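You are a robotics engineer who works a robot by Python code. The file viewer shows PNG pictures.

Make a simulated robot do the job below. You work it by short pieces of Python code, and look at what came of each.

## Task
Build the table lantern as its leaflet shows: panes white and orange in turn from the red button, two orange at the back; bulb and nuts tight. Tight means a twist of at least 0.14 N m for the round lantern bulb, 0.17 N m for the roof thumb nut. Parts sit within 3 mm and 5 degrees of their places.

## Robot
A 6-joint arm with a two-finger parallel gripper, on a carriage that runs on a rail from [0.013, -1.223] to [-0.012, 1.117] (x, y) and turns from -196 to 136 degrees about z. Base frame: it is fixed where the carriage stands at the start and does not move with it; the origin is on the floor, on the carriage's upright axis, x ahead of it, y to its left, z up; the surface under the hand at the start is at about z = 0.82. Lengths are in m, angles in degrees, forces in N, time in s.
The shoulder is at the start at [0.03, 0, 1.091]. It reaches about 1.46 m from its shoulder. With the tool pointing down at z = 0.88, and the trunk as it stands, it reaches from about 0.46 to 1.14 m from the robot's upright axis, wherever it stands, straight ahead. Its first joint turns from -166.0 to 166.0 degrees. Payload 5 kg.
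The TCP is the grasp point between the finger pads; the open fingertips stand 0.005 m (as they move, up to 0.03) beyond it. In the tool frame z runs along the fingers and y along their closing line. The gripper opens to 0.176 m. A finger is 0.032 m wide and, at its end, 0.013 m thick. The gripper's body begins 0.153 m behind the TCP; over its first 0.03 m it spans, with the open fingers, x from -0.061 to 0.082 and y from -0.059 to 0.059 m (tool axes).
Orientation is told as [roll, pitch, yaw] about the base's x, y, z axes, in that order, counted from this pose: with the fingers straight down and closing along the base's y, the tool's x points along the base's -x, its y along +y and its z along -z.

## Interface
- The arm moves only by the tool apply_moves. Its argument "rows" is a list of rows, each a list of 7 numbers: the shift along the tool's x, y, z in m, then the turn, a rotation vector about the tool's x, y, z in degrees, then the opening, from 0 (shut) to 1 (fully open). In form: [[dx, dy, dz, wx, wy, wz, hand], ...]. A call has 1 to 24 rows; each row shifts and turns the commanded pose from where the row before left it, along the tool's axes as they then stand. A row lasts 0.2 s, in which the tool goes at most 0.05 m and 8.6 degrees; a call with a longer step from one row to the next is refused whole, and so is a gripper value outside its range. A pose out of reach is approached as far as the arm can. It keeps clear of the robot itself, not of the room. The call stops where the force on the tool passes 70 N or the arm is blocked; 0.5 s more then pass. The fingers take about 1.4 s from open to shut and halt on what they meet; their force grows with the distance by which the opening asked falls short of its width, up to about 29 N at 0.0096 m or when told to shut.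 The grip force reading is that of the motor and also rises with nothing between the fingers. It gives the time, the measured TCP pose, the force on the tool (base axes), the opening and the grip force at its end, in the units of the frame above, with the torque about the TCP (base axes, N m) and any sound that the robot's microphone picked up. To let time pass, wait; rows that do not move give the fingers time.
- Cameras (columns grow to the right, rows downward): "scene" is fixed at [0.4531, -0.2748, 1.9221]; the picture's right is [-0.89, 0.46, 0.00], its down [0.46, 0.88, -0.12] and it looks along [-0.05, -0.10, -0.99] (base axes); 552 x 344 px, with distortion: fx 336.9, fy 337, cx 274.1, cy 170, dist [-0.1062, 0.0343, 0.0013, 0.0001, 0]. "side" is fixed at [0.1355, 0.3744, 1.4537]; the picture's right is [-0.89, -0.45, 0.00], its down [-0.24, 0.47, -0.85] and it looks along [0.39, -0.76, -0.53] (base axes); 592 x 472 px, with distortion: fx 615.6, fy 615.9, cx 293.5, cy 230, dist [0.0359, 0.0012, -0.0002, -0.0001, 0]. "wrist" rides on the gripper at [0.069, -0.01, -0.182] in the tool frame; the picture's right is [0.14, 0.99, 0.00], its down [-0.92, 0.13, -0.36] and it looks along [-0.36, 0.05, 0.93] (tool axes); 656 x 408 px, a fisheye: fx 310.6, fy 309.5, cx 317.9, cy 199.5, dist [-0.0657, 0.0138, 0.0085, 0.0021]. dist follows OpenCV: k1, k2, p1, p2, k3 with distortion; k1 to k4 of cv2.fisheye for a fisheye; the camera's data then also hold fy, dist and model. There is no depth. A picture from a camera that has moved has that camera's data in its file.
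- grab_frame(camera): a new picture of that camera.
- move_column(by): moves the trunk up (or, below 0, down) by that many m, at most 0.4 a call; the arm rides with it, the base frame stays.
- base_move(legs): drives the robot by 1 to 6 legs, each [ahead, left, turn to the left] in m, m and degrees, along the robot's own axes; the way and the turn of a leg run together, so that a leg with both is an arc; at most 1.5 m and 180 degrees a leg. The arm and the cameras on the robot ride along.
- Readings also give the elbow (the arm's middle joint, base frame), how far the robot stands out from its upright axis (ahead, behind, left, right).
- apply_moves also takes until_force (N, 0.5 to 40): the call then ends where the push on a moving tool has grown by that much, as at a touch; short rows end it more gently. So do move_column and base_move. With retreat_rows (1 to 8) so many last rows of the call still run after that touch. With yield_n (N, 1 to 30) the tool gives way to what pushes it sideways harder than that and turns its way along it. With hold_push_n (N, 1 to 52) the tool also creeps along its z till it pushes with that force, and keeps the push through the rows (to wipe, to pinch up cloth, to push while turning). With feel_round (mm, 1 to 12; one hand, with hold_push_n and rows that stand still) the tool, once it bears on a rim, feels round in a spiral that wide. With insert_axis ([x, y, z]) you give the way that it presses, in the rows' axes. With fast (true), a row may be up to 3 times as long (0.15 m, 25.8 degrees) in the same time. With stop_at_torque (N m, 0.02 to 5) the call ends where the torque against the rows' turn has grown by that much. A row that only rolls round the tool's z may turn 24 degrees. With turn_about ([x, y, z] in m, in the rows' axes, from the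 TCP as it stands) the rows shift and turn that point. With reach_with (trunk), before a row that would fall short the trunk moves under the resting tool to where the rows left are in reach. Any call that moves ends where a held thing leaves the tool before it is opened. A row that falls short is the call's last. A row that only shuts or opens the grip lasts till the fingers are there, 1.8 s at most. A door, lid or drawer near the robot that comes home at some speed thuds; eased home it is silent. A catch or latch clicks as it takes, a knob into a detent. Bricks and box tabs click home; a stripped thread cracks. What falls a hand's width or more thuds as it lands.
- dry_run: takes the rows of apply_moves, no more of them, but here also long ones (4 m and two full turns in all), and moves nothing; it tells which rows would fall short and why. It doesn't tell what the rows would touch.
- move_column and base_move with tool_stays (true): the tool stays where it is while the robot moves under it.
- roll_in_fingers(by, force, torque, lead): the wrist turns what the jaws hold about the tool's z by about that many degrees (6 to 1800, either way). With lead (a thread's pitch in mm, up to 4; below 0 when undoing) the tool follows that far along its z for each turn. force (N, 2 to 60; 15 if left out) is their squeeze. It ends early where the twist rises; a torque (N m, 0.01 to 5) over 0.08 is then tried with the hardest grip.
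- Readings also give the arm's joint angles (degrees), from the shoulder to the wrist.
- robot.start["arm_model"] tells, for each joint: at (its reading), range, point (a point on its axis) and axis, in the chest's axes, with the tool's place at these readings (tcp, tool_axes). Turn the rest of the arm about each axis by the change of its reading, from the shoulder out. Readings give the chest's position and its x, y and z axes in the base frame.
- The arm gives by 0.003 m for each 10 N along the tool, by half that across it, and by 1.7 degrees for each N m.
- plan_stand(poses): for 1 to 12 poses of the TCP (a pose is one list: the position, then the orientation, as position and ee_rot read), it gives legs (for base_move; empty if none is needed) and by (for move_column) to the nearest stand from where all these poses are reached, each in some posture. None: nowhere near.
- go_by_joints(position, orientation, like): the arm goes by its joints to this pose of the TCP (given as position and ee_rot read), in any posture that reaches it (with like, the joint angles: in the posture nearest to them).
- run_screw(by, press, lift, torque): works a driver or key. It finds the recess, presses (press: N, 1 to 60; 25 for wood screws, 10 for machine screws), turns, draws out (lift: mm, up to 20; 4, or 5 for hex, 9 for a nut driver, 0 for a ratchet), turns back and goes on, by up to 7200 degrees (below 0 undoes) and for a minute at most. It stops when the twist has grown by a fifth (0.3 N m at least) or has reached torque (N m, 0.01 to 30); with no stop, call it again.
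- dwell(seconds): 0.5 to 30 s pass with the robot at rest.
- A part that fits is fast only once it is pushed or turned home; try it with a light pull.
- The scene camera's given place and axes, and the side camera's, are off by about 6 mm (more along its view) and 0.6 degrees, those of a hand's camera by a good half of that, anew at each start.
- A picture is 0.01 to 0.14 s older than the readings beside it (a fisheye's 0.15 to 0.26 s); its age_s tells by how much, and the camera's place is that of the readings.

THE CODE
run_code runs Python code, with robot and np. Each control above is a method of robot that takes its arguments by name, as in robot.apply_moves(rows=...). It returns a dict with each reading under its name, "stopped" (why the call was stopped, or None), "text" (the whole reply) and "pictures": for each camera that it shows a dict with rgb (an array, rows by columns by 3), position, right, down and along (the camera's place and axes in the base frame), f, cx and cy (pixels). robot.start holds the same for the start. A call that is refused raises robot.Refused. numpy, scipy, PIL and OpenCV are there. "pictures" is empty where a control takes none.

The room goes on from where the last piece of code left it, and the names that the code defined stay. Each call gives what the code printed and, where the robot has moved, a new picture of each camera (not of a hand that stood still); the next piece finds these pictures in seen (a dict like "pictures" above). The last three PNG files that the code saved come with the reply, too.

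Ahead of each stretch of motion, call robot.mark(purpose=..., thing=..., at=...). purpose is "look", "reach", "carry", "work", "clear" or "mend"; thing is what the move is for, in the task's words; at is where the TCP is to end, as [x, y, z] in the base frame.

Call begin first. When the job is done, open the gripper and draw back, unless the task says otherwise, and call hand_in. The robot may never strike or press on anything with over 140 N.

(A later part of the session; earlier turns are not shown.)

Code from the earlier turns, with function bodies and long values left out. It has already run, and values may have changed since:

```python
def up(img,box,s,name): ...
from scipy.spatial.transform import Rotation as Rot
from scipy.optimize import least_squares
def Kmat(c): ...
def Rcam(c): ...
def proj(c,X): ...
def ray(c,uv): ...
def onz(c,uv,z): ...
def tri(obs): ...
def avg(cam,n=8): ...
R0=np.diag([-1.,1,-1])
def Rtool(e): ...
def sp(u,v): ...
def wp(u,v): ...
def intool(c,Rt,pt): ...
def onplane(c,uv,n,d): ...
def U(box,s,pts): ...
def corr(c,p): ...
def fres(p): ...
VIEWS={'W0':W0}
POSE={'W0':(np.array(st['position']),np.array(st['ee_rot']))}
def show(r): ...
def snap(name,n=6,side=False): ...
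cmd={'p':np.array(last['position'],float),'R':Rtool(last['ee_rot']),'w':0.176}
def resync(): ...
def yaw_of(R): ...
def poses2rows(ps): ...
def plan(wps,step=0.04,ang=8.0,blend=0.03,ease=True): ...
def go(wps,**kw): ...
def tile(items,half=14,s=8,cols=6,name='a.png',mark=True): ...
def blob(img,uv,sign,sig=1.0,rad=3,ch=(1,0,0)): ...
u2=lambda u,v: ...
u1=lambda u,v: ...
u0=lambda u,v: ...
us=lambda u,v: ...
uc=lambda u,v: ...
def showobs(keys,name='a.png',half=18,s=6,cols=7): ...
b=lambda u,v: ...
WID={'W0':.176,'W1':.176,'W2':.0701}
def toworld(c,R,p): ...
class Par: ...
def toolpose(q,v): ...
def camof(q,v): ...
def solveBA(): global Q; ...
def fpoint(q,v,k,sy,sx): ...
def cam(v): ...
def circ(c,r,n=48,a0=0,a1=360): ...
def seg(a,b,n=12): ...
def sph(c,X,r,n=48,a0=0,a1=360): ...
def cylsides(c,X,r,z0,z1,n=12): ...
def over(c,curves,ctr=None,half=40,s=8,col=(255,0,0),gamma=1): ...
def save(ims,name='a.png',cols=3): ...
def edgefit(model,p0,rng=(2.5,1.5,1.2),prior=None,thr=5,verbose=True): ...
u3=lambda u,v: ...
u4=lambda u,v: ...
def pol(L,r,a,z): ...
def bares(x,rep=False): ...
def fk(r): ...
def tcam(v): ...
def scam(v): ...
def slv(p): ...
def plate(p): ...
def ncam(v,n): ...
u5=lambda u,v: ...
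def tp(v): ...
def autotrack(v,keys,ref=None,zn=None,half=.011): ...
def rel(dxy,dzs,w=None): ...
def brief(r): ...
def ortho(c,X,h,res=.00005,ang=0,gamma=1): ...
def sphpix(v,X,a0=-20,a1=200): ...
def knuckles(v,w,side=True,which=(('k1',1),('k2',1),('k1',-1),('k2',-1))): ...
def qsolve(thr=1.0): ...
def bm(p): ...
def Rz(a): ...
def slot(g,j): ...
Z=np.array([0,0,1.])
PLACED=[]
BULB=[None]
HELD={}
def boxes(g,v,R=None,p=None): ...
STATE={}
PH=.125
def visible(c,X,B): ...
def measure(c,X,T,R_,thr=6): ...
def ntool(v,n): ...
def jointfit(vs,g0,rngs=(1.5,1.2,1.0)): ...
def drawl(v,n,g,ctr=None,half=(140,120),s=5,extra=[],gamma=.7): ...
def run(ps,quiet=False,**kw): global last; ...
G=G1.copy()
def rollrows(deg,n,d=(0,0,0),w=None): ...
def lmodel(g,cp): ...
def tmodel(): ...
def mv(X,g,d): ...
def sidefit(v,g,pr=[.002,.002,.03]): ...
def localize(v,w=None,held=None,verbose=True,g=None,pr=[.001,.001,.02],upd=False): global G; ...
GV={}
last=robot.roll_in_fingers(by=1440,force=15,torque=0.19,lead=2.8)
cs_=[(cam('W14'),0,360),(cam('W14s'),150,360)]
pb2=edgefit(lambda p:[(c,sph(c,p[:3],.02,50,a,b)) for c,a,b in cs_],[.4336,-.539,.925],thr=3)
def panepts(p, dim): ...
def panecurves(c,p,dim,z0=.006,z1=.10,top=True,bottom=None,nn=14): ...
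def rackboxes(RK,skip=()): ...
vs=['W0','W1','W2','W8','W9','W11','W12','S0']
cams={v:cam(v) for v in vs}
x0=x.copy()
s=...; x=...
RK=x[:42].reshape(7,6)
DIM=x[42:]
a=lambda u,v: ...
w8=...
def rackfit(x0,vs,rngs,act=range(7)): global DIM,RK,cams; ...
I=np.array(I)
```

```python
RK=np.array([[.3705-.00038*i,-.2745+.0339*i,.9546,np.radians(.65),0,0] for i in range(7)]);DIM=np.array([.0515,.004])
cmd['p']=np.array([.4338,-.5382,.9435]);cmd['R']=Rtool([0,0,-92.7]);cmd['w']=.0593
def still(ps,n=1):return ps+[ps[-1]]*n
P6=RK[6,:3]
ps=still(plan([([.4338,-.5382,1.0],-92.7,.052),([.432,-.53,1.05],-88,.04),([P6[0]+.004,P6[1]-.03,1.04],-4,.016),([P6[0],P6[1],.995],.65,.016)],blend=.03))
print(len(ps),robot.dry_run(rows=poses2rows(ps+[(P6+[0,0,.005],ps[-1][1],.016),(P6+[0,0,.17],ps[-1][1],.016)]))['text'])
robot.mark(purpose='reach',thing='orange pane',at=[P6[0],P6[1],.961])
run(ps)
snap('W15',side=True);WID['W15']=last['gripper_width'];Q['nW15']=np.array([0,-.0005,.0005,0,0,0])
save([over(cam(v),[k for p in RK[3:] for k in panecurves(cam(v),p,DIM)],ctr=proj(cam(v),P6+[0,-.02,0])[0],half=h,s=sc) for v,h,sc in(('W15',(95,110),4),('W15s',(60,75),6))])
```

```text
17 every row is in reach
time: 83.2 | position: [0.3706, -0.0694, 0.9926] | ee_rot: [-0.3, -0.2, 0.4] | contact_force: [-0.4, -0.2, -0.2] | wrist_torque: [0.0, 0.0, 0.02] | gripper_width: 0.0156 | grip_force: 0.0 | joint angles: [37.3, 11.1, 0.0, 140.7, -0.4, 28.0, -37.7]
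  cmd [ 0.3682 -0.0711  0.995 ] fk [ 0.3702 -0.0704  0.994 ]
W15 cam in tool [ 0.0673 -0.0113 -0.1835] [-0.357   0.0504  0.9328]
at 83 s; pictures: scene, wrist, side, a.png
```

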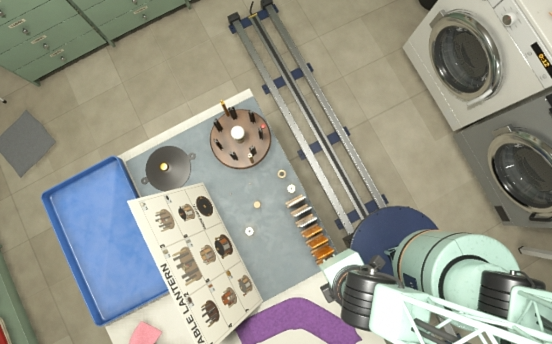

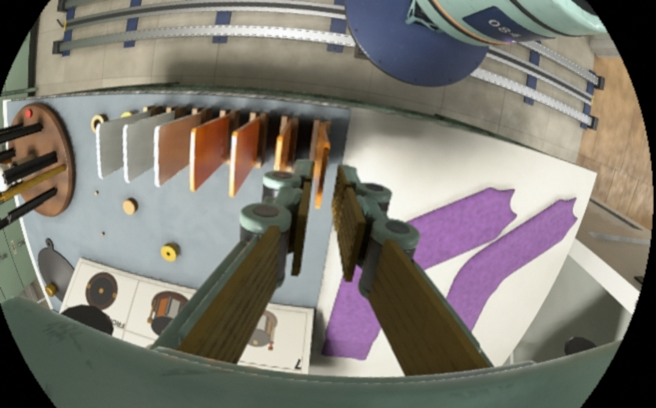

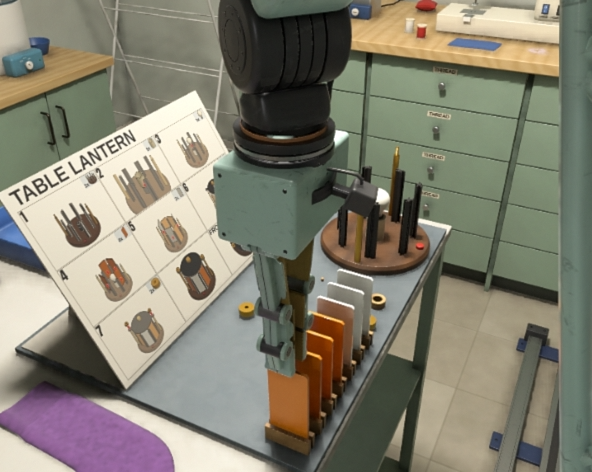

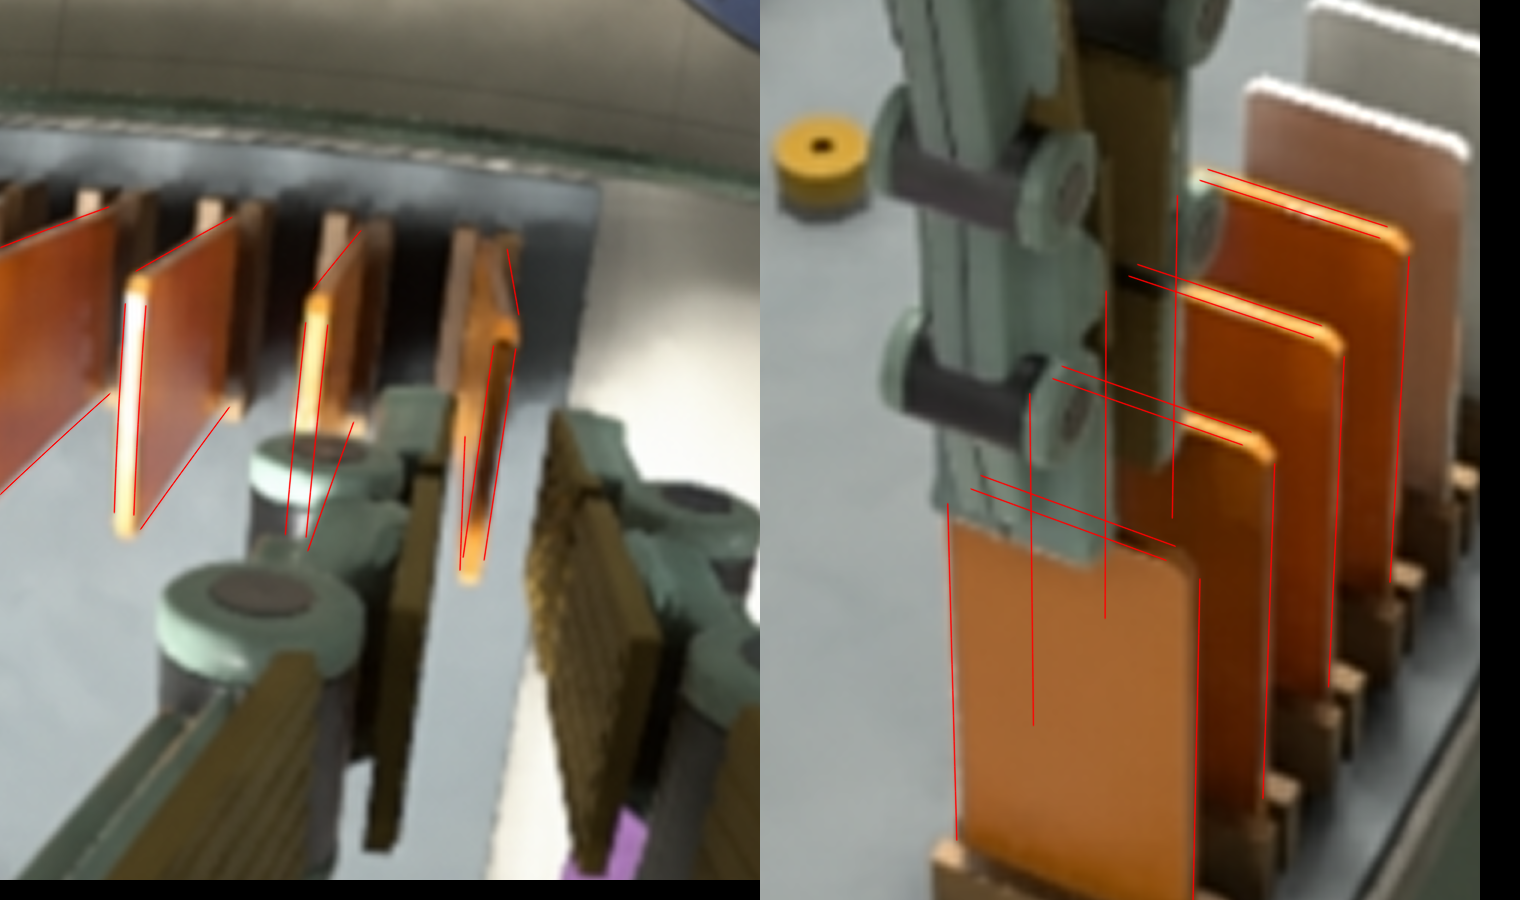

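```python
INRACK=list(range(7))
def locrack(v):
    WID.setdefault(v,last['gripper_width']);n0=np.array([0,-.0005,.0005,0,0,0]);n=n0.copy()
    for R_ in(2.5,2,1.3,1,1):
        c=ncam(v,n);B=rackboxes(RK,[i for i in range(7) if i not in INRACK])+boxes(G,v,*ntool(v,n))
        cu=[k for i in INRACK for k in panecurves(c,RK[i],DIM,z1=.06,nn=8)];X=np.vstack(cu);T=np.vstack([np.gradient(k,axis=0) for k in cu]);T/=np.linalg.norm(T,axis=1,keepdims=True)
        Xt,Tt=tmodel();Xl,Tl=lmodel(G,c['position']);k=abs(Tl[:,2])>.9;X=np.vstack([X,Xt,Xl[k][::2]]);T=np.vstack([T,Tt,Tl[k][::2]]);ok=visible(c,X,B);X=X[ok];e,nn,ww=measure(c,X,T[ok],R_)
        s=least_squares(lambda n:np.r_[(ww*((proj(ncam(v,n),X)-e)*nn).sum(1)/.5)[ww>0],(n-n0)/np.r_[[.0008]*3,[.002]*3]],n,x_scale=.001,loss='soft_l1');n=s.x
    Q['n'+v]=n;R,p=ntool(v,n);print(v,'seen',p,np.round(Rot.from_matrix(R@R0).as_euler('xyz',degrees=True),2),'seen-cmd',np.round((p-cmd['p'])*1000,1),'rms',round(.5*np.sqrt(np.mean(s.fun**2)),2),len(s.fun));return R,p
R,p=locrack('W15')
e=p-cmd['p']
tgt=P6+[0,0,.004]-.8*e
ps=plan([(tgt,.65,.016)],step=.015);ps+=[(ps[-1][0],ps[-1][1],0.0)]
run(ps)
snap('W16',side=True);locrack('W16')
up(VIEWS['W16']['rgb'],(270,100,380,290),6,'a.png')
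```

```text
W15 seen [ 0.3711 -0.0695  0.9942] [-0.4   0.03  0.32] seen-cmd [ 2.8  1.6 -0.8] rms 0.34 300
time: 85.0 | position: [0.3673, -0.0736, 0.956] | ee_rot: [-0.2, -0.2, 0.4] | contact_force: [0.4, 0.1, 1.1] | wrist_torque: [-0.04, 0.02, -0.01] | gripper_width: 0.0038 | grip_force: 24.2 | joint angles: [37.9, 14.8, 0.0, 142.7, -0.2, 22.3, -38.4]
  cmd [ 0.3659 -0.0724  0.9592] fk [ 0.3677 -0.0733  0.9577]
W16 cam in tool [ 0.0684 -0.0083 -0.1841] [-0.3574  0.0496  0.9326]
W16 seen [ 0.3675 -0.0724  0.9576] [-0.01 -0.07  0.27] seen-cmd [ 1.5 -0.1 -1.6] rms 0.35 259
at 85 s; pictures: scene, wrist, side, a.png
```

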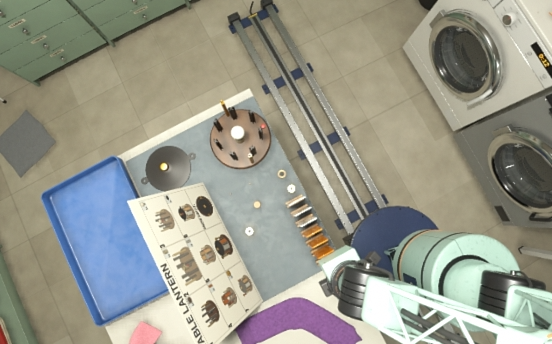

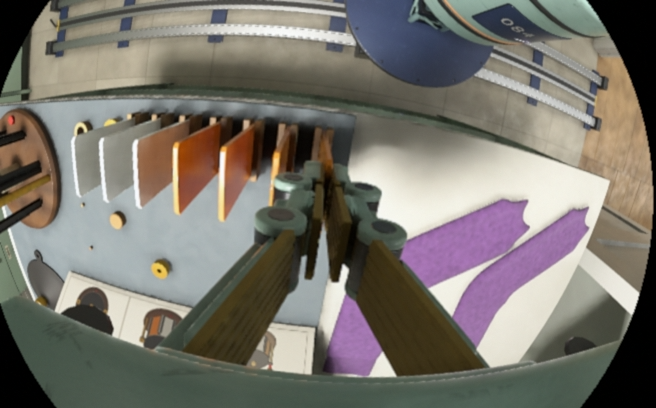

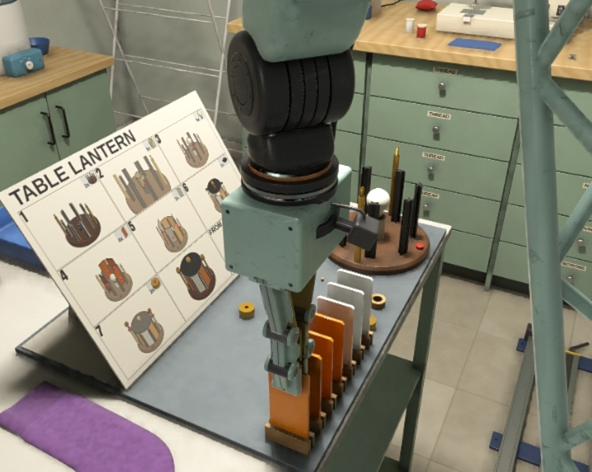

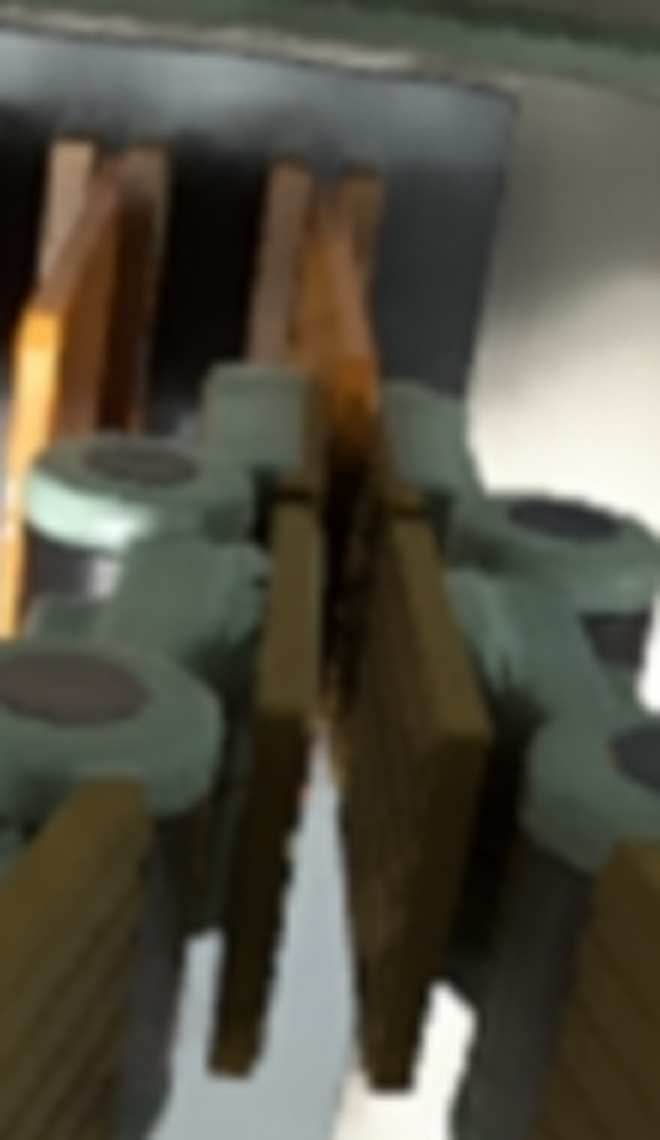

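```python
def slotyaw(j):
    y=slot(G,j)[3]-90
    return (y+95)%180-95
E=np.array([.0012,0,-.0008])
def carry(i,j,hx,hz,gap=.006):
    o,u,n,a=slot(G,j);y=slotyaw(j);Rj=Rtool([0,0,y]);t=o+Z*(G[4]+gap)-Rj@[hx,0,hz+PH]-E
    robot.mark(purpose='carry',thing=('orange' if i>=3 else 'white')+' pane',at=[float(t[0]),float(t[1]),float(G[15]+PH+hz)])
    p=cmd['p'];zt=1.012+hz+PH;d=t[:2]-p[:2];d/=np.linalg.norm(d)
    ps=still(plan([([p[0],p[1],zt],None,None),([t[0],t[1],zt],y,None),(t,y,None)],blend=.04))
    INRACK.remove(i);return run(ps)
PH=.1255
carry(6,3,-.0007,.003)
snap('W17',side=True);HP=[([0,0,.066],[.028,.004,.065])]
R,p,g=localize('W17',held=HP)
save(drawl('W17',Q['nW17'],g,ctr=(320,150),half=(90,75),s=8))
up(VIEWS['W17s']['rgb'],(310,80,410,220),8,'b.png')
```

```text
time: 89.5 | position: [0.4893, -0.5634, 1.0913] | ee_rot: [-0.4, 0.3, 64.9] | contact_force: [0.5, -0.6, -0.3] | wrist_torque: [-0.02, -0.03, -0.01] | gripper_width: 0.0038 | grip_force: 24.7 | joint angles: [58.4, 38.3, 0.0, 75.6, -0.1, 65.7, -123.6]
  cmd [ 0.4902 -0.5669  1.0901] fk [ 0.49  -0.565  1.091]
W17 cam in tool [ 0.0697 -0.0112 -0.1829] [-0.3579  0.0522  0.9324]
W17 seen pose [ 0.4883 -0.5647  1.0916] [-0.38  0.16 65.03] base [ 0.4328 -0.5387] 0.65 n 275 / 332 22 rms 0.3
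at 90 s; pictures: scene, wrist, side, a.png, b.png
```

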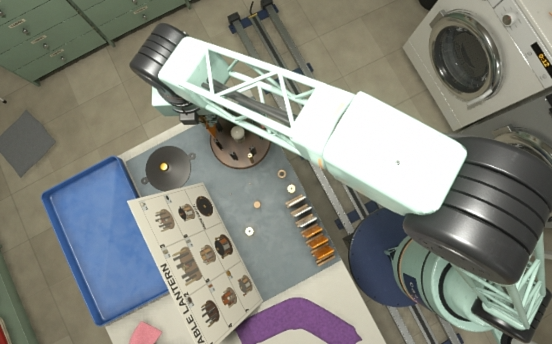

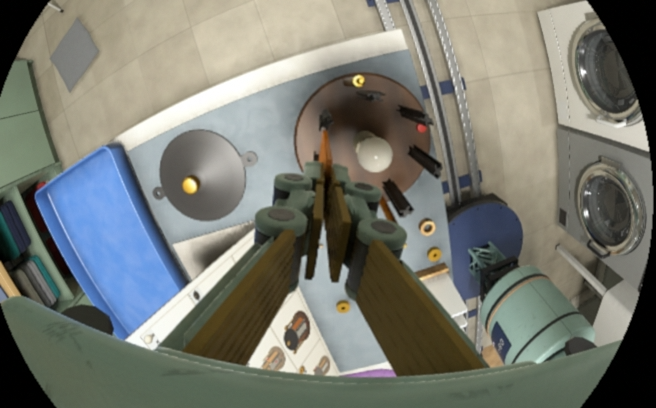

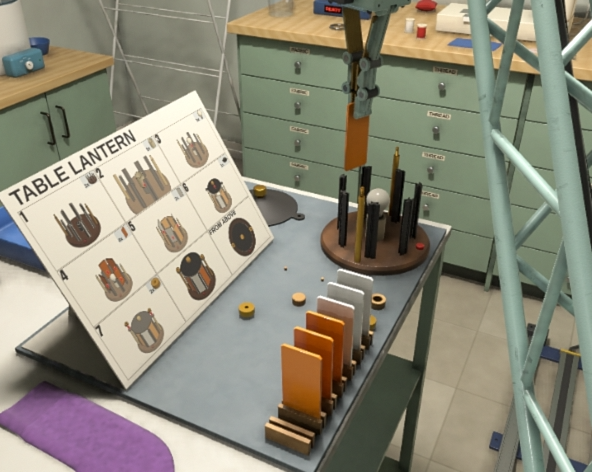

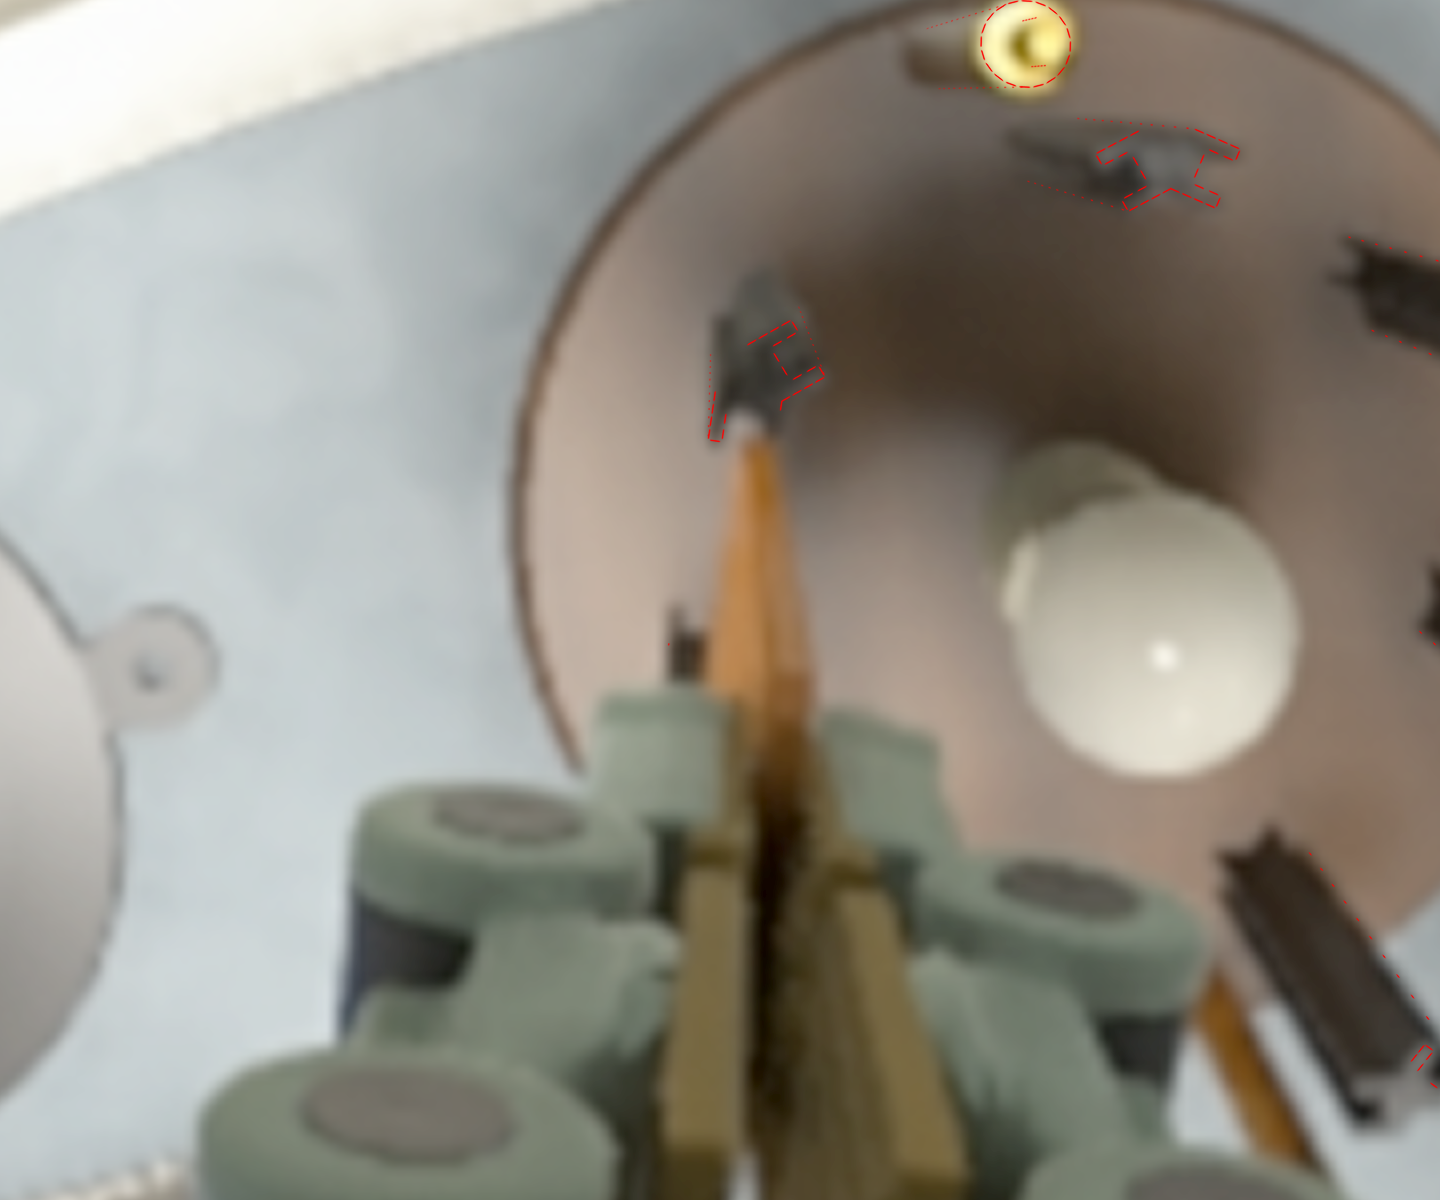

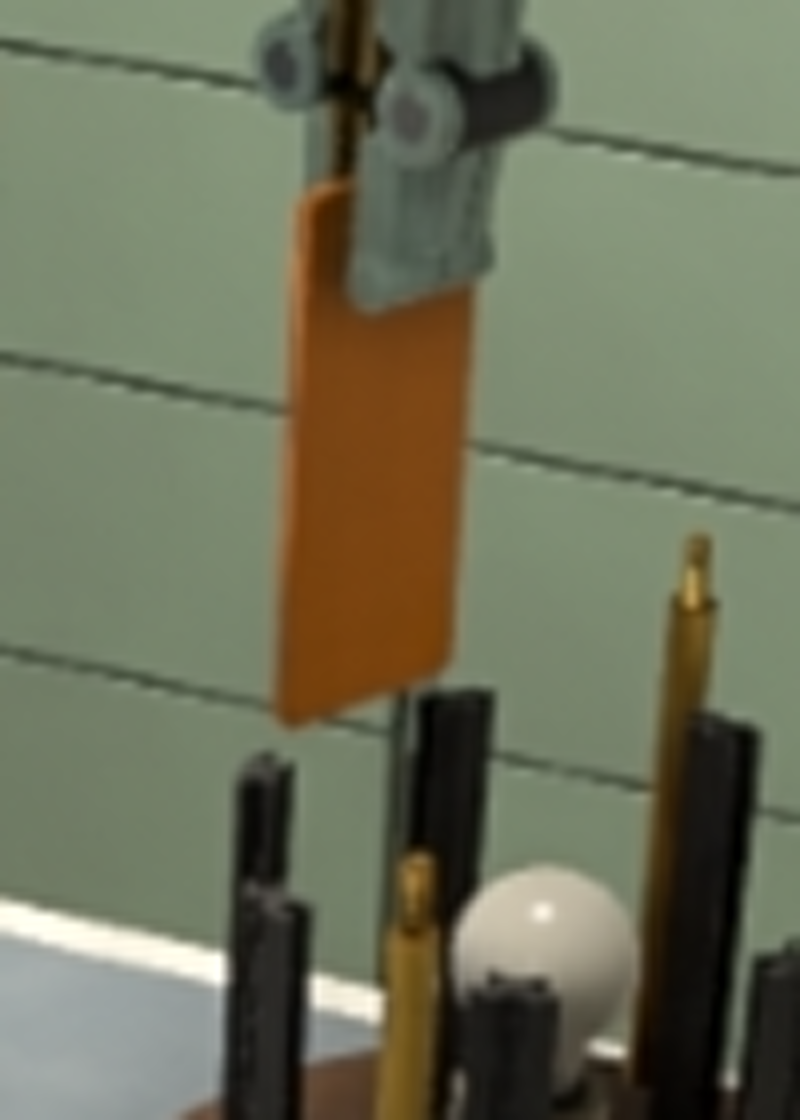

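```python
def hp(p,sx,sy,z):return np.array([p[0]+(p[3]-p[0])*z/.125+sx*p[6]/2,p[1]+(p[4]-p[1])*z/.125+sy*.0019,p[2]+z])
def heldcurves(v,p,side=True):
    c=tcam(v);H_=p[5]
    o=[(c,seg(hp(p,1,1,.004),hp(p,1,1,H_-.02),20)),(c,seg(hp(p,.8,-1,H_),hp(p,-.3,-1,H_),14)),(c,seg(hp(p,1,-.5,H_-.003),hp(p,1,.5,H_-.003),4))]
    if side:
        c=scam(v);cor=[(a,b) for a in(1,-1) for b in(1,-1)];d=np.array([hp(p,a,b,.06)-c['position'] for a,b in cor])[:,:2];m=d.mean(0);an=np.arctan2(m[0]*d[:,1]-m[1]*d[:,0],d@m)
        for i in(an.argmin(),an.argmax()):o.append((c,seg(hp(p,*cor[i],.04),hp(p,*cor[i],H_-.006),20)))
        sy=np.sign(c['position'][1]);o.append((c,seg(hp(p,-.8,sy,H_),hp(p,.8,sy,H_),10)))
    return o
def fitheld(v,j,p0,prior=[.001,.0003,.001,.002,.002,.001,.0005],side=True):
    p=edgefit(lambda p:heldcurves(v,p,side),p0,rng=(2.5,1.5,1,1),prior=prior)
    R,t=toolpose(Q,v);g=GV[v];o,u,n,a=slot(g,j);b=R@hp(p,0,0,p[5])+t;tp_=R@hp(p,0,0,0)+t
    print('bottom u,n,gap mm',np.round(np.array([(b-o)@u,(b-o)@n,b[2]-g[4]])*1000,2),'top u,n',np.round(np.array([(tp_-o)@u,(tp_-o)@n])*1000,2),'yaw err',round((yaw_of(R)-(a-90)+90)%180-90,2))
    m=heldcurves(v,p,side);W=lambda k:k@R.T+t
    gr=[seg(o+Z*g[4]+su*u*g[9]+n*.0025,o+Z*g[4]+su*u*g[9]-n*.0025,2) for su in(1,-1)]+[seg(o+Z*g[4]+su*u*g[9]+sn*n*.0025,o+Z*g[4]+su*u*g[5]+sn*n*.0025,2) for su in(1,-1) for sn in(1,-1)]
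    ims=[over(cam(v),[W(k) for c,k in m[:3]]+gr,ctr=(324,142),half=(28,40),s=10,gamma=.7)]
    if side:ims.append(over(cam(v+'s'),[W(k) for c,k in m[3:]]+gr,half=(28,40),s=10,gamma=.7))
    save(ims);return p,b,tp_,o
NOB=[1e-4,1e-4,1e-3]
localize('W17',pr=NOB)
hpP,b,t_,o=fitheld('W17',3,[-.0007,0,.003,-.0007,0,.1255,.0515])
fitheld('W17',3,[-.0007,0,.003,-.0007,0,.1255,.0515],side=False);fitheld('W17',3,hpP);
```

```text
W17 seen pose [ 0.4892 -0.5652  1.0917] [-0.32  0.09 65.14] base [ 0.4336 -0.5391] 0.68 n 277 / 335 22 rms 0.31
fit [-0.0021  0.0001  0.0028 -0.0005 -0.0006  0.1253  0.0503] sd [0.53 0.21 0.75 0.2  0.1  0.75 0.26] rms 0.22
bottom u,n,gap mm [ 0.14 -1.36  8.92] top u,n [ 1.97 -2.71] yaw err 0.18
fit [-0.0017 -0.0004  0.0032  0.0013 -0.0007  0.1257  0.0515] sd [1.28 0.41 1.04 0.39 0.14 1.04 0.5 ] rms 0.32
bottom u,n,gap mm [-1.62 -1.21  7.95] top u,n [ 1.6  -2.27] yaw err 0.18
fit [-0.0024  0.0002  0.0028 -0.0004 -0.0006  0.1253  0.0502] sd [0.48 0.19 0.72 0.19 0.1  0.72 0.23] rms 0.21
bottom u,n,gap mm [ 0.05 -1.36  8.86] top u,n [ 2.26 -2.81] yaw err 0.18
at 90 s; pictures: a.png
```

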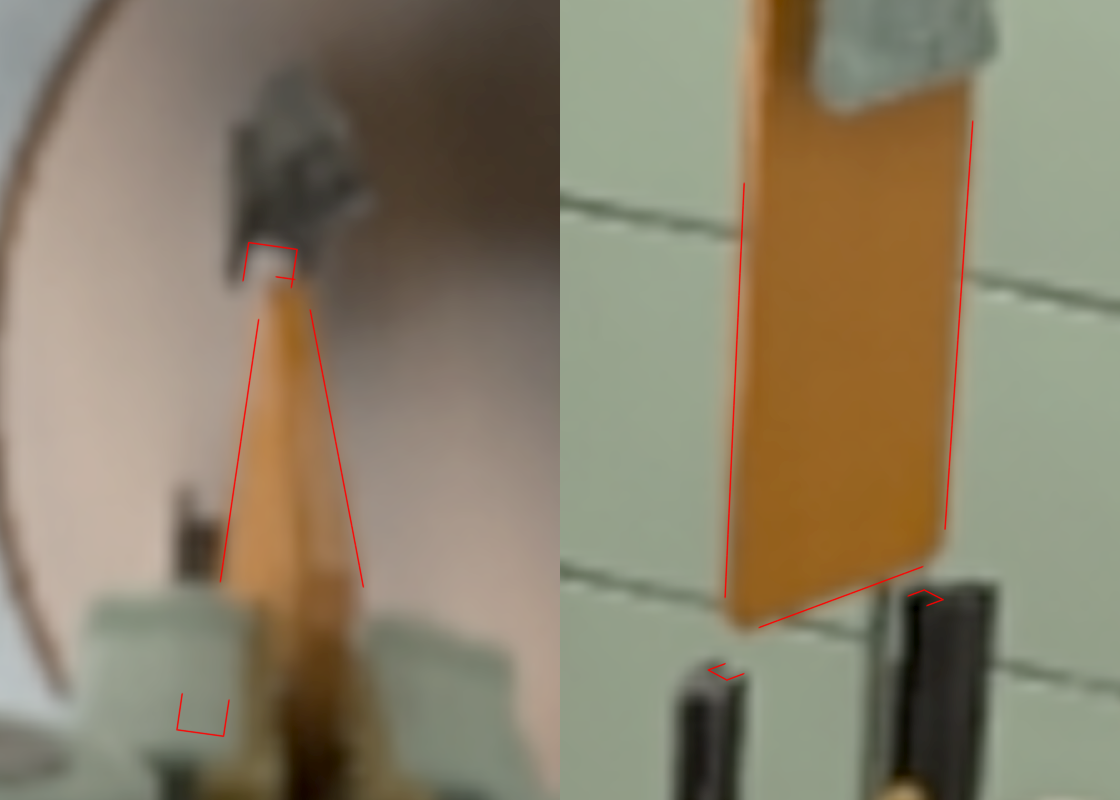

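```python
def align_rows(b,t_,o,dzs,k=.75,kp=1.0):
    ax=(t_-b)/np.linalg.norm(t_-b);rv=np.cross(ax,Z)*k;dR=Rot.from_rotvec(rv).as_matrix()
    arm=np.array([0,0,.1285]);d=(dR@arm-arm);d[:2]+=kp*(o-b)[:2];d[2]=0
    print('shift mm',np.round(d*1000,2),'turn',np.round(np.degrees(rv),2))
    ps=[]
    for i,z in enumerate(np.cumsum(dzs)):ps.append((cmd['p']+d-Z*z,dR@cmd['R'],cmd['w']))
    return ps
r=run(align_rows(b,t_,o,[.002,.002,.002,.0015,.0015,.0015,.002,.003,.004,.005]),until_force=3)
snap('W18',side=True);localize('W18',held=HP,pr=NOB);hpP,b,t_,o=fitheld('W18',3,hpP,prior=[.0005,.0003,.0005,.001,.001,.0005,.0003])
```

```text
shift mm [ 1.52 -2.42  0.  ] turn [ 0.77  0.15 -0.  ]
time: 91.9 | position: [0.491, -0.5678, 1.0651] | ee_rot: [0.4, -0.6, 64.9] | contact_force: [0.8, 0.4, 0.0] | wrist_torque: [0.14, -0.08, -0.03] | gripper_width: 0.0038 | grip_force: 24.1 | joint angles: [58.5, 40.0, 0.0, 75.4, 0.2, 65.2, -123.8]
  cmd [ 0.4917 -0.5693  1.0656] fk [ 0.4922 -0.5688  1.066 ]
W18 cam in tool [ 0.0687 -0.0106 -0.1846] [-0.357   0.0515  0.9328]
W18 seen pose [ 0.4905 -0.5693  1.0679] [ 0.49 -0.7  65.01] base [ 0.4336 -0.5391] 0.67 n 257 / 329 22 rms 0.32
fit [-0.0017  0.0003  0.0034 -0.0022 -0.0001  0.1259  0.0497] sd [0.46 0.22 0.77 0.21 0.11 0.77 0.28] rms 0.3
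bottom u,n,gap mm [  0.46  -0.65 -16.25] top u,n [-1.56  0.  ] yaw err 0.06
at 92 s; pictures: scene, wrist, side, a.png
```

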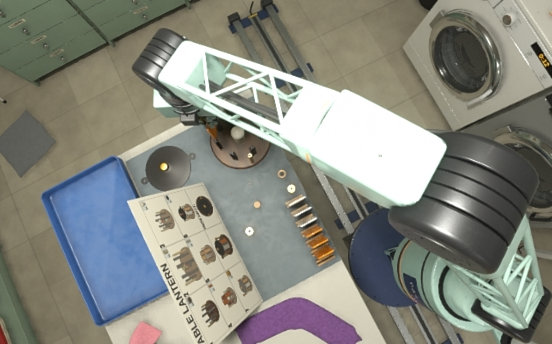

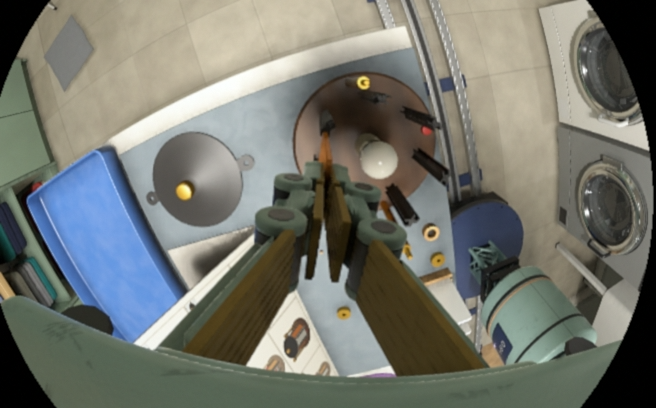

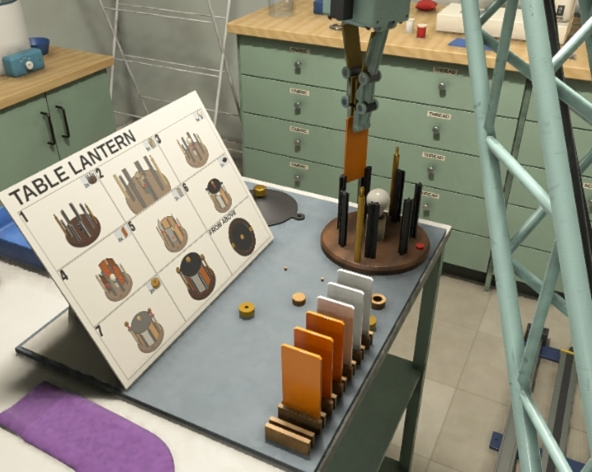

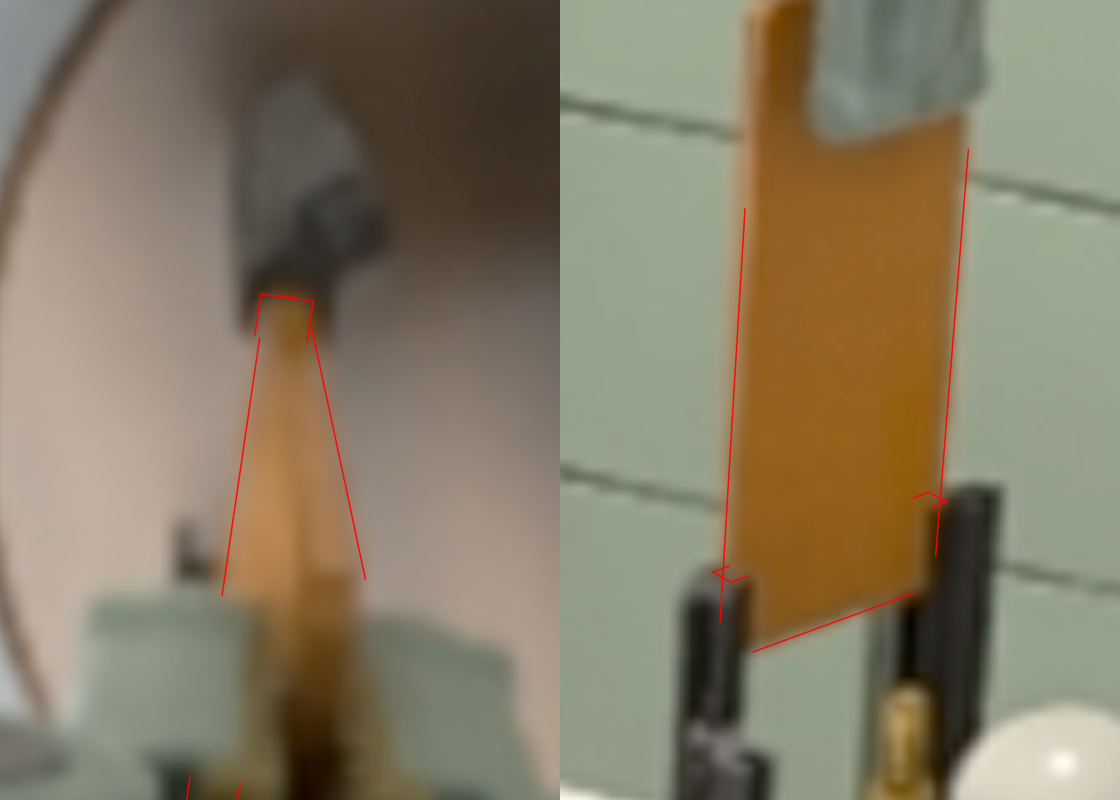

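```python
def slide(dxy,rv,zend,uf=6):
    dR=Rot.from_rotvec(np.radians(rv)).as_matrix();D=cmd['p'][2]-zend;n=int(np.ceil((D-.007)/.005));dz=np.r_[np.full(n,(D-.007)/n),.003,.002,.002]
    return run([(cmd['p']+[dxy[0],dxy[1],-z],dR@cmd['R'],cmd['w']) for z in np.cumsum(dz)],until_force=uf)
o,u,n,a=slot(G,3)
r=slide(.0013*u,[-.4,.35,0],.9725)
snap('W19',side=True);localize('W19',held=HP)
up(VIEWS['W19s']['rgb'],(310,130,440,280),7,'b.png')
```

```text
time: 96.9 | position: [0.4931, -0.5661, 0.9751] | ee_rot: [0.4, 0.1, 65.0] | contact_force: [-0.5, 0.2, 0.6] | wrist_torque: [0.03, -0.02, -0.01] | gripper_width: 0.0038 | grip_force: 24.4 | joint angles: [58.3, 43.3, 0.0, 80.6, -0.2, 56.5, -123.4] | stopped in row 21: the force on the tool changed by as much as was asked; the commanded pose now lies on the row's line, as far along as the tool got
  cmd [ 0.4922 -0.5681  0.9751] fk [ 0.4926 -0.5669  0.9754]
W19 cam in tool [ 0.0701 -0.0106 -0.1827] [-0.3601  0.0493  0.9316]
W19 seen pose [ 0.4922 -0.5674  0.9739] [ 0.53 -0.27 65.02] base [ 0.4346 -0.5388] 0.74 n 250 / 294 15 rms 0.3
at 97 s; pictures: scene, wrist, side, b.png
```

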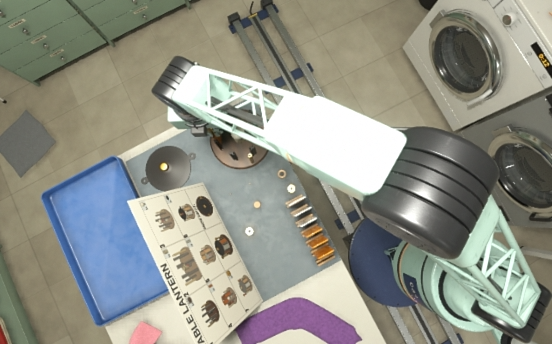

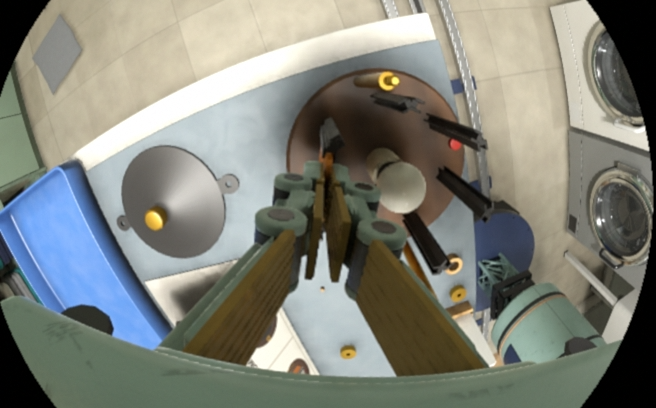

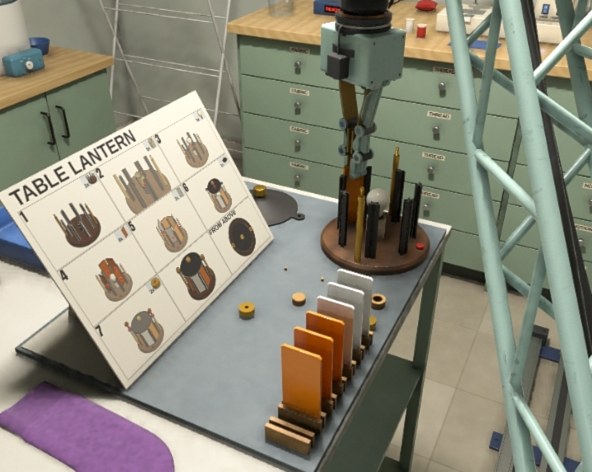

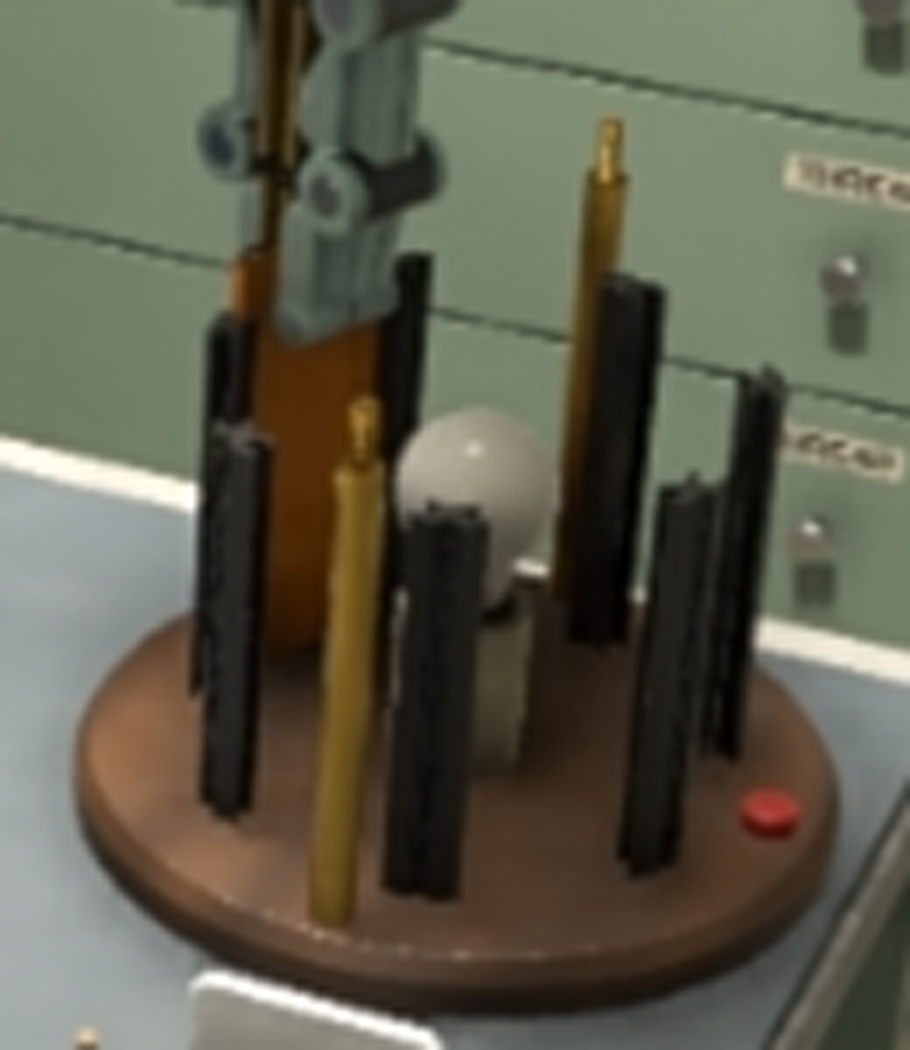

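```python
def name(i):return ('orange' if i>=3 else 'white')+' pane'
def release(i,j,w=.016):
    robot.mark(purpose='clear',thing=name(i),at=[float(x) for x in cmd['p']]);run([(cmd['p'],cmd['R'],w)]);PLACED.append(j)
VN=[19]
def nv():VN[0]+=1;return 'W%d'%VN[0]
def hover(i,dx=0,e=(.0015,.0007,0),zg=.004):
    P=RK[i,:3]+[dx,0,0];robot.mark(purpose='reach',thing=name(i),at=[float(x) for x in P+Z*zg]);t=P-e;p=cmd['p'];y=yaw_of(cmd['R'])
    run(still(plan([([p[0],p[1],1.012],y,None),([p[0],p[1],1.055],y,None),([t[0],t[1]-.005,1.05],.75,.016),([t[0],t[1],.995],.75,.016)],blend=.035)))
    v=nv();snap(v,side=True);STATE[v]=(list(PLACED),BULB[0]);R,p=locrack(v);sidefit(v+'s',G);up(VIEWS[v+'s']['rgb'],(310,130,440,280),7,'b.png');return p-cmd['p']
release(6,3);e=hover(5)
```

```text
time: 97.4 | position: [0.4925, -0.5675, 0.9752] | ee_rot: [0.4, 0.1, 65.0] | contact_force: [0.0, -0.4, 0.4] | mean force: [-0.45, -0.22, 0.24] | wrist_torque: [0.01, 0.01, 0.03] | gripper_width: 0.016 | grip_force: 0.3 | joint angles: [58.3, 43.4, 0.0, 80.4, -0.3, 56.6, -123.3]
  cmd [ 0.4922 -0.5681  0.9751] fk [ 0.4928 -0.5682  0.9753]
time: 101.5 | position: [0.3695, -0.1047, 0.994] | ee_rot: [-0.2, -0.2, 0.6] | contact_force: [-0.2, -0.4, -0.5] | wrist_torque: [0.0, 0.01, 0.0] | gripper_width: 0.016 | grip_force: 0.1 | joint angles: [41.0, 12.4, 0.0, 138.3, -0.2, 29.1, -41.7]
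  cmd [ 0.3671 -0.1057  0.995 ] fk [ 0.3691 -0.1058  0.9951]
W20 cam in tool [ 0.0679 -0.0094 -0.1828] [-0.3576  0.051   0.9325]
W20 seen [ 0.3697 -0.1048  0.9949] [-0.13  0.07  0.46] seen-cmd [ 2.6  0.9 -0.1] rms 0.39 275
W20s side: base shift mm [0.1  0.11] deg 0.11
at 101 s; pictures: scene, wrist, side, b.png
```

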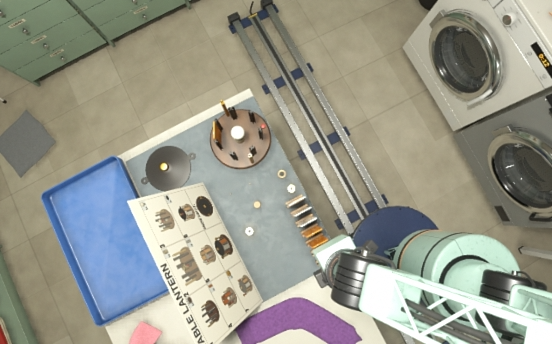

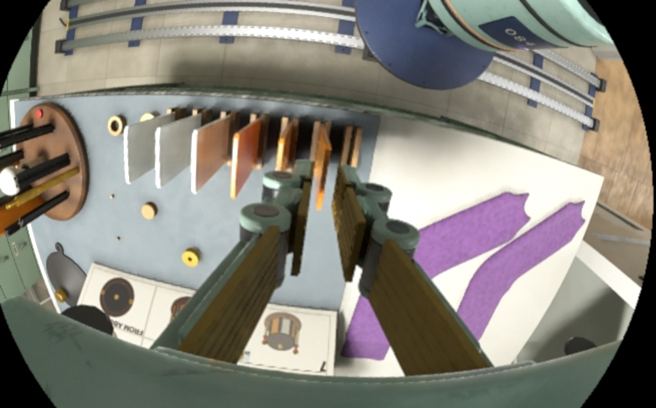

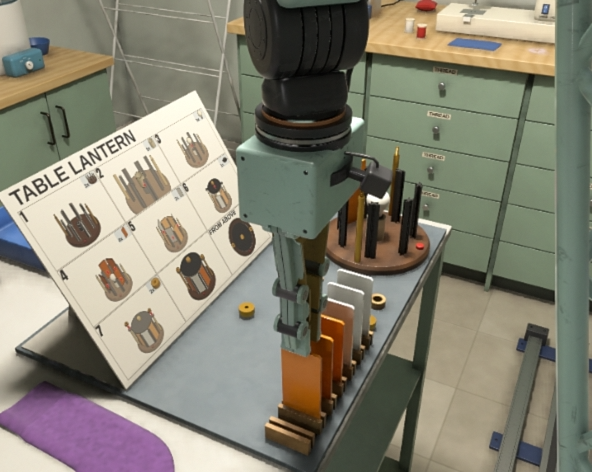

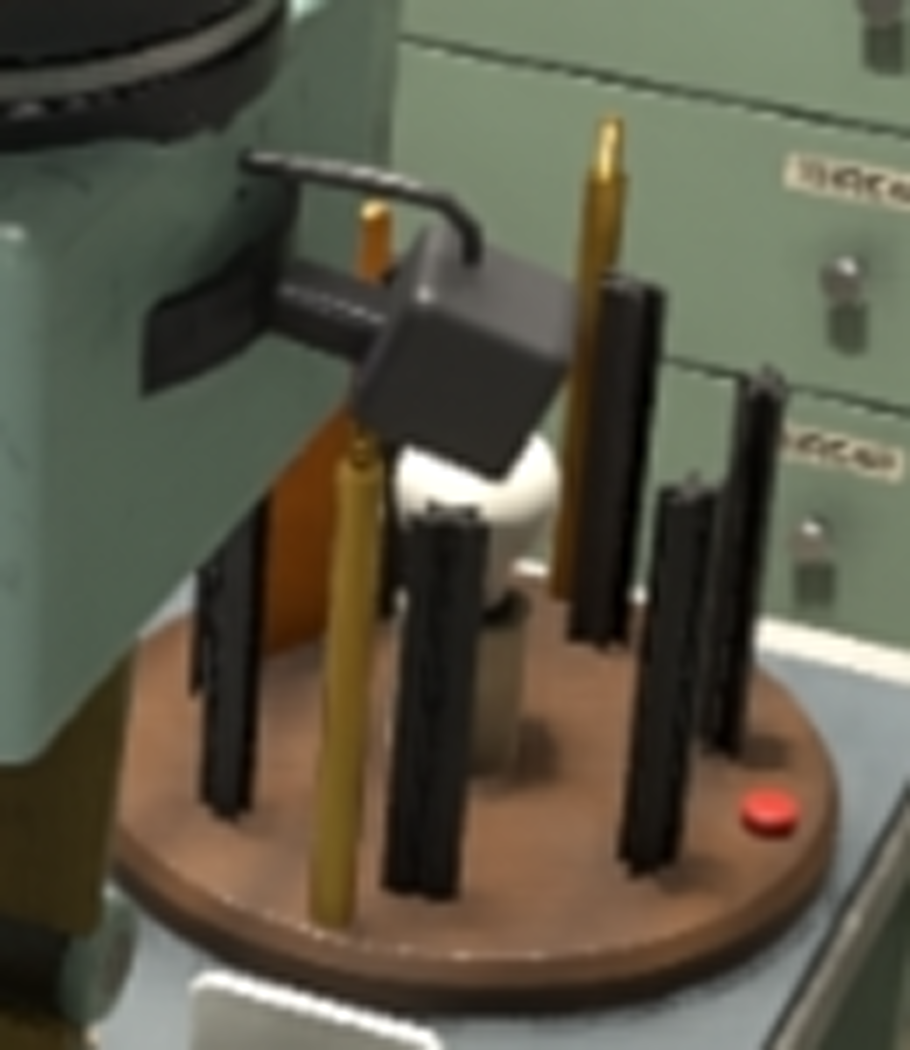

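```python
def inhand(i):
    v=nv();snap(v,side=True);STATE[v]=(list(PLACED),BULB[0]);R,p=locrack(v);h=R.T@(RK[i,:3]-p);print('pane top in tool',h);return h
def grip(i,dxy,zg=.004):
    ps=plan([([cmd['p'][0]+dxy[0],cmd['p'][1]+dxy[1],RK[i,2]+zg],None,.016)],step=.015);ps+=[(ps[-1][0],ps[-1][1],0.0)];run(ps);return inhand(i)
def lookheld(j,p0,**kw):
    v=nv();snap(v,side=True);localize(v,held=[([p0[0],0,p0[2]+.063],[.028,.004,.065])],pr=NOB);return fitheld(v,j,p0,**kw)
h=grip(5,[-.0005,0])
assert .003<last['gripper_width']<.005
E=np.array([.0005,.0008,.0005])
carry(5,1,h[0],h[2])
hpP,b,t_,o=lookheld(1,[h[0],0,h[2],h[0],-.0004,.1255,.0505],prior=[.0005,.0003,.001,.001,.001,.0005,.0004])
```

```text
time: 103.3 | position: [0.3689, -0.1059, 0.9575] | ee_rot: [-0.2, -0.2, 0.6] | contact_force: [0.4, -0.9, 0.0] | wrist_torque: [-0.03, 0.04, -0.02] | gripper_width: 0.0042 | grip_force: 24.2 | joint angles: [41.1, 16.0, 0.0, 140.2, -0.3, 23.5, -41.8]
  cmd [ 0.3666 -0.1057  0.9586] fk [ 0.3693 -0.1071  0.9583]
W21 cam in tool [ 0.0673 -0.0092 -0.183 ] [-0.3557  0.0495  0.9333]
W21 seen [ 0.3687 -0.1055  0.9581] [0.03 0.03 0.47] seen-cmd [ 2.1  0.2 -0.5] rms 0.35 233
pane top in tool [0.     0.0005 0.0035]
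time: 107.6 | position: [0.3949, -0.5881, 1.0887] | ee_rot: [-0.2, -0.3, -38.0] | contact_force: [-0.6, 0.1, 0.4] | wrist_torque: [-0.06, -0.03, 0.02] | gripper_width: 0.0042 | grip_force: 24.4 | joint angles: [64.6, 36.3, 0.0, 79.8, 0.0, 63.5, -26.8]
  cmd [ 0.3938 -0.5905  1.0893] fk [ 0.396  -0.5892  1.0888]
W22 cam in tool [ 0.0673 -0.0089 -0.1826] [-0.3595  0.0508  0.9317]
W22 seen pose [ 0.3954 -0.5894  1.089 ] [ -0.11  -0.21 -37.9 ] base [ 0.4336 -0.5391] 0.65 n 373 / 425 112 rms 0.34
fit [-0.0005 -0.0004  0.0027 -0.0003 -0.0005  0.1253  0.0504] sd [0.28 0.12 0.56 0.19 0.09 0.51 0.23] rms 0.21
bottom u,n,gap mm [ 1.53 -0.16  6.22] top u,n [ 1.27 -0.54] yaw err 0.02
at 108 s; pictures: scene, wrist, side, a.png
```

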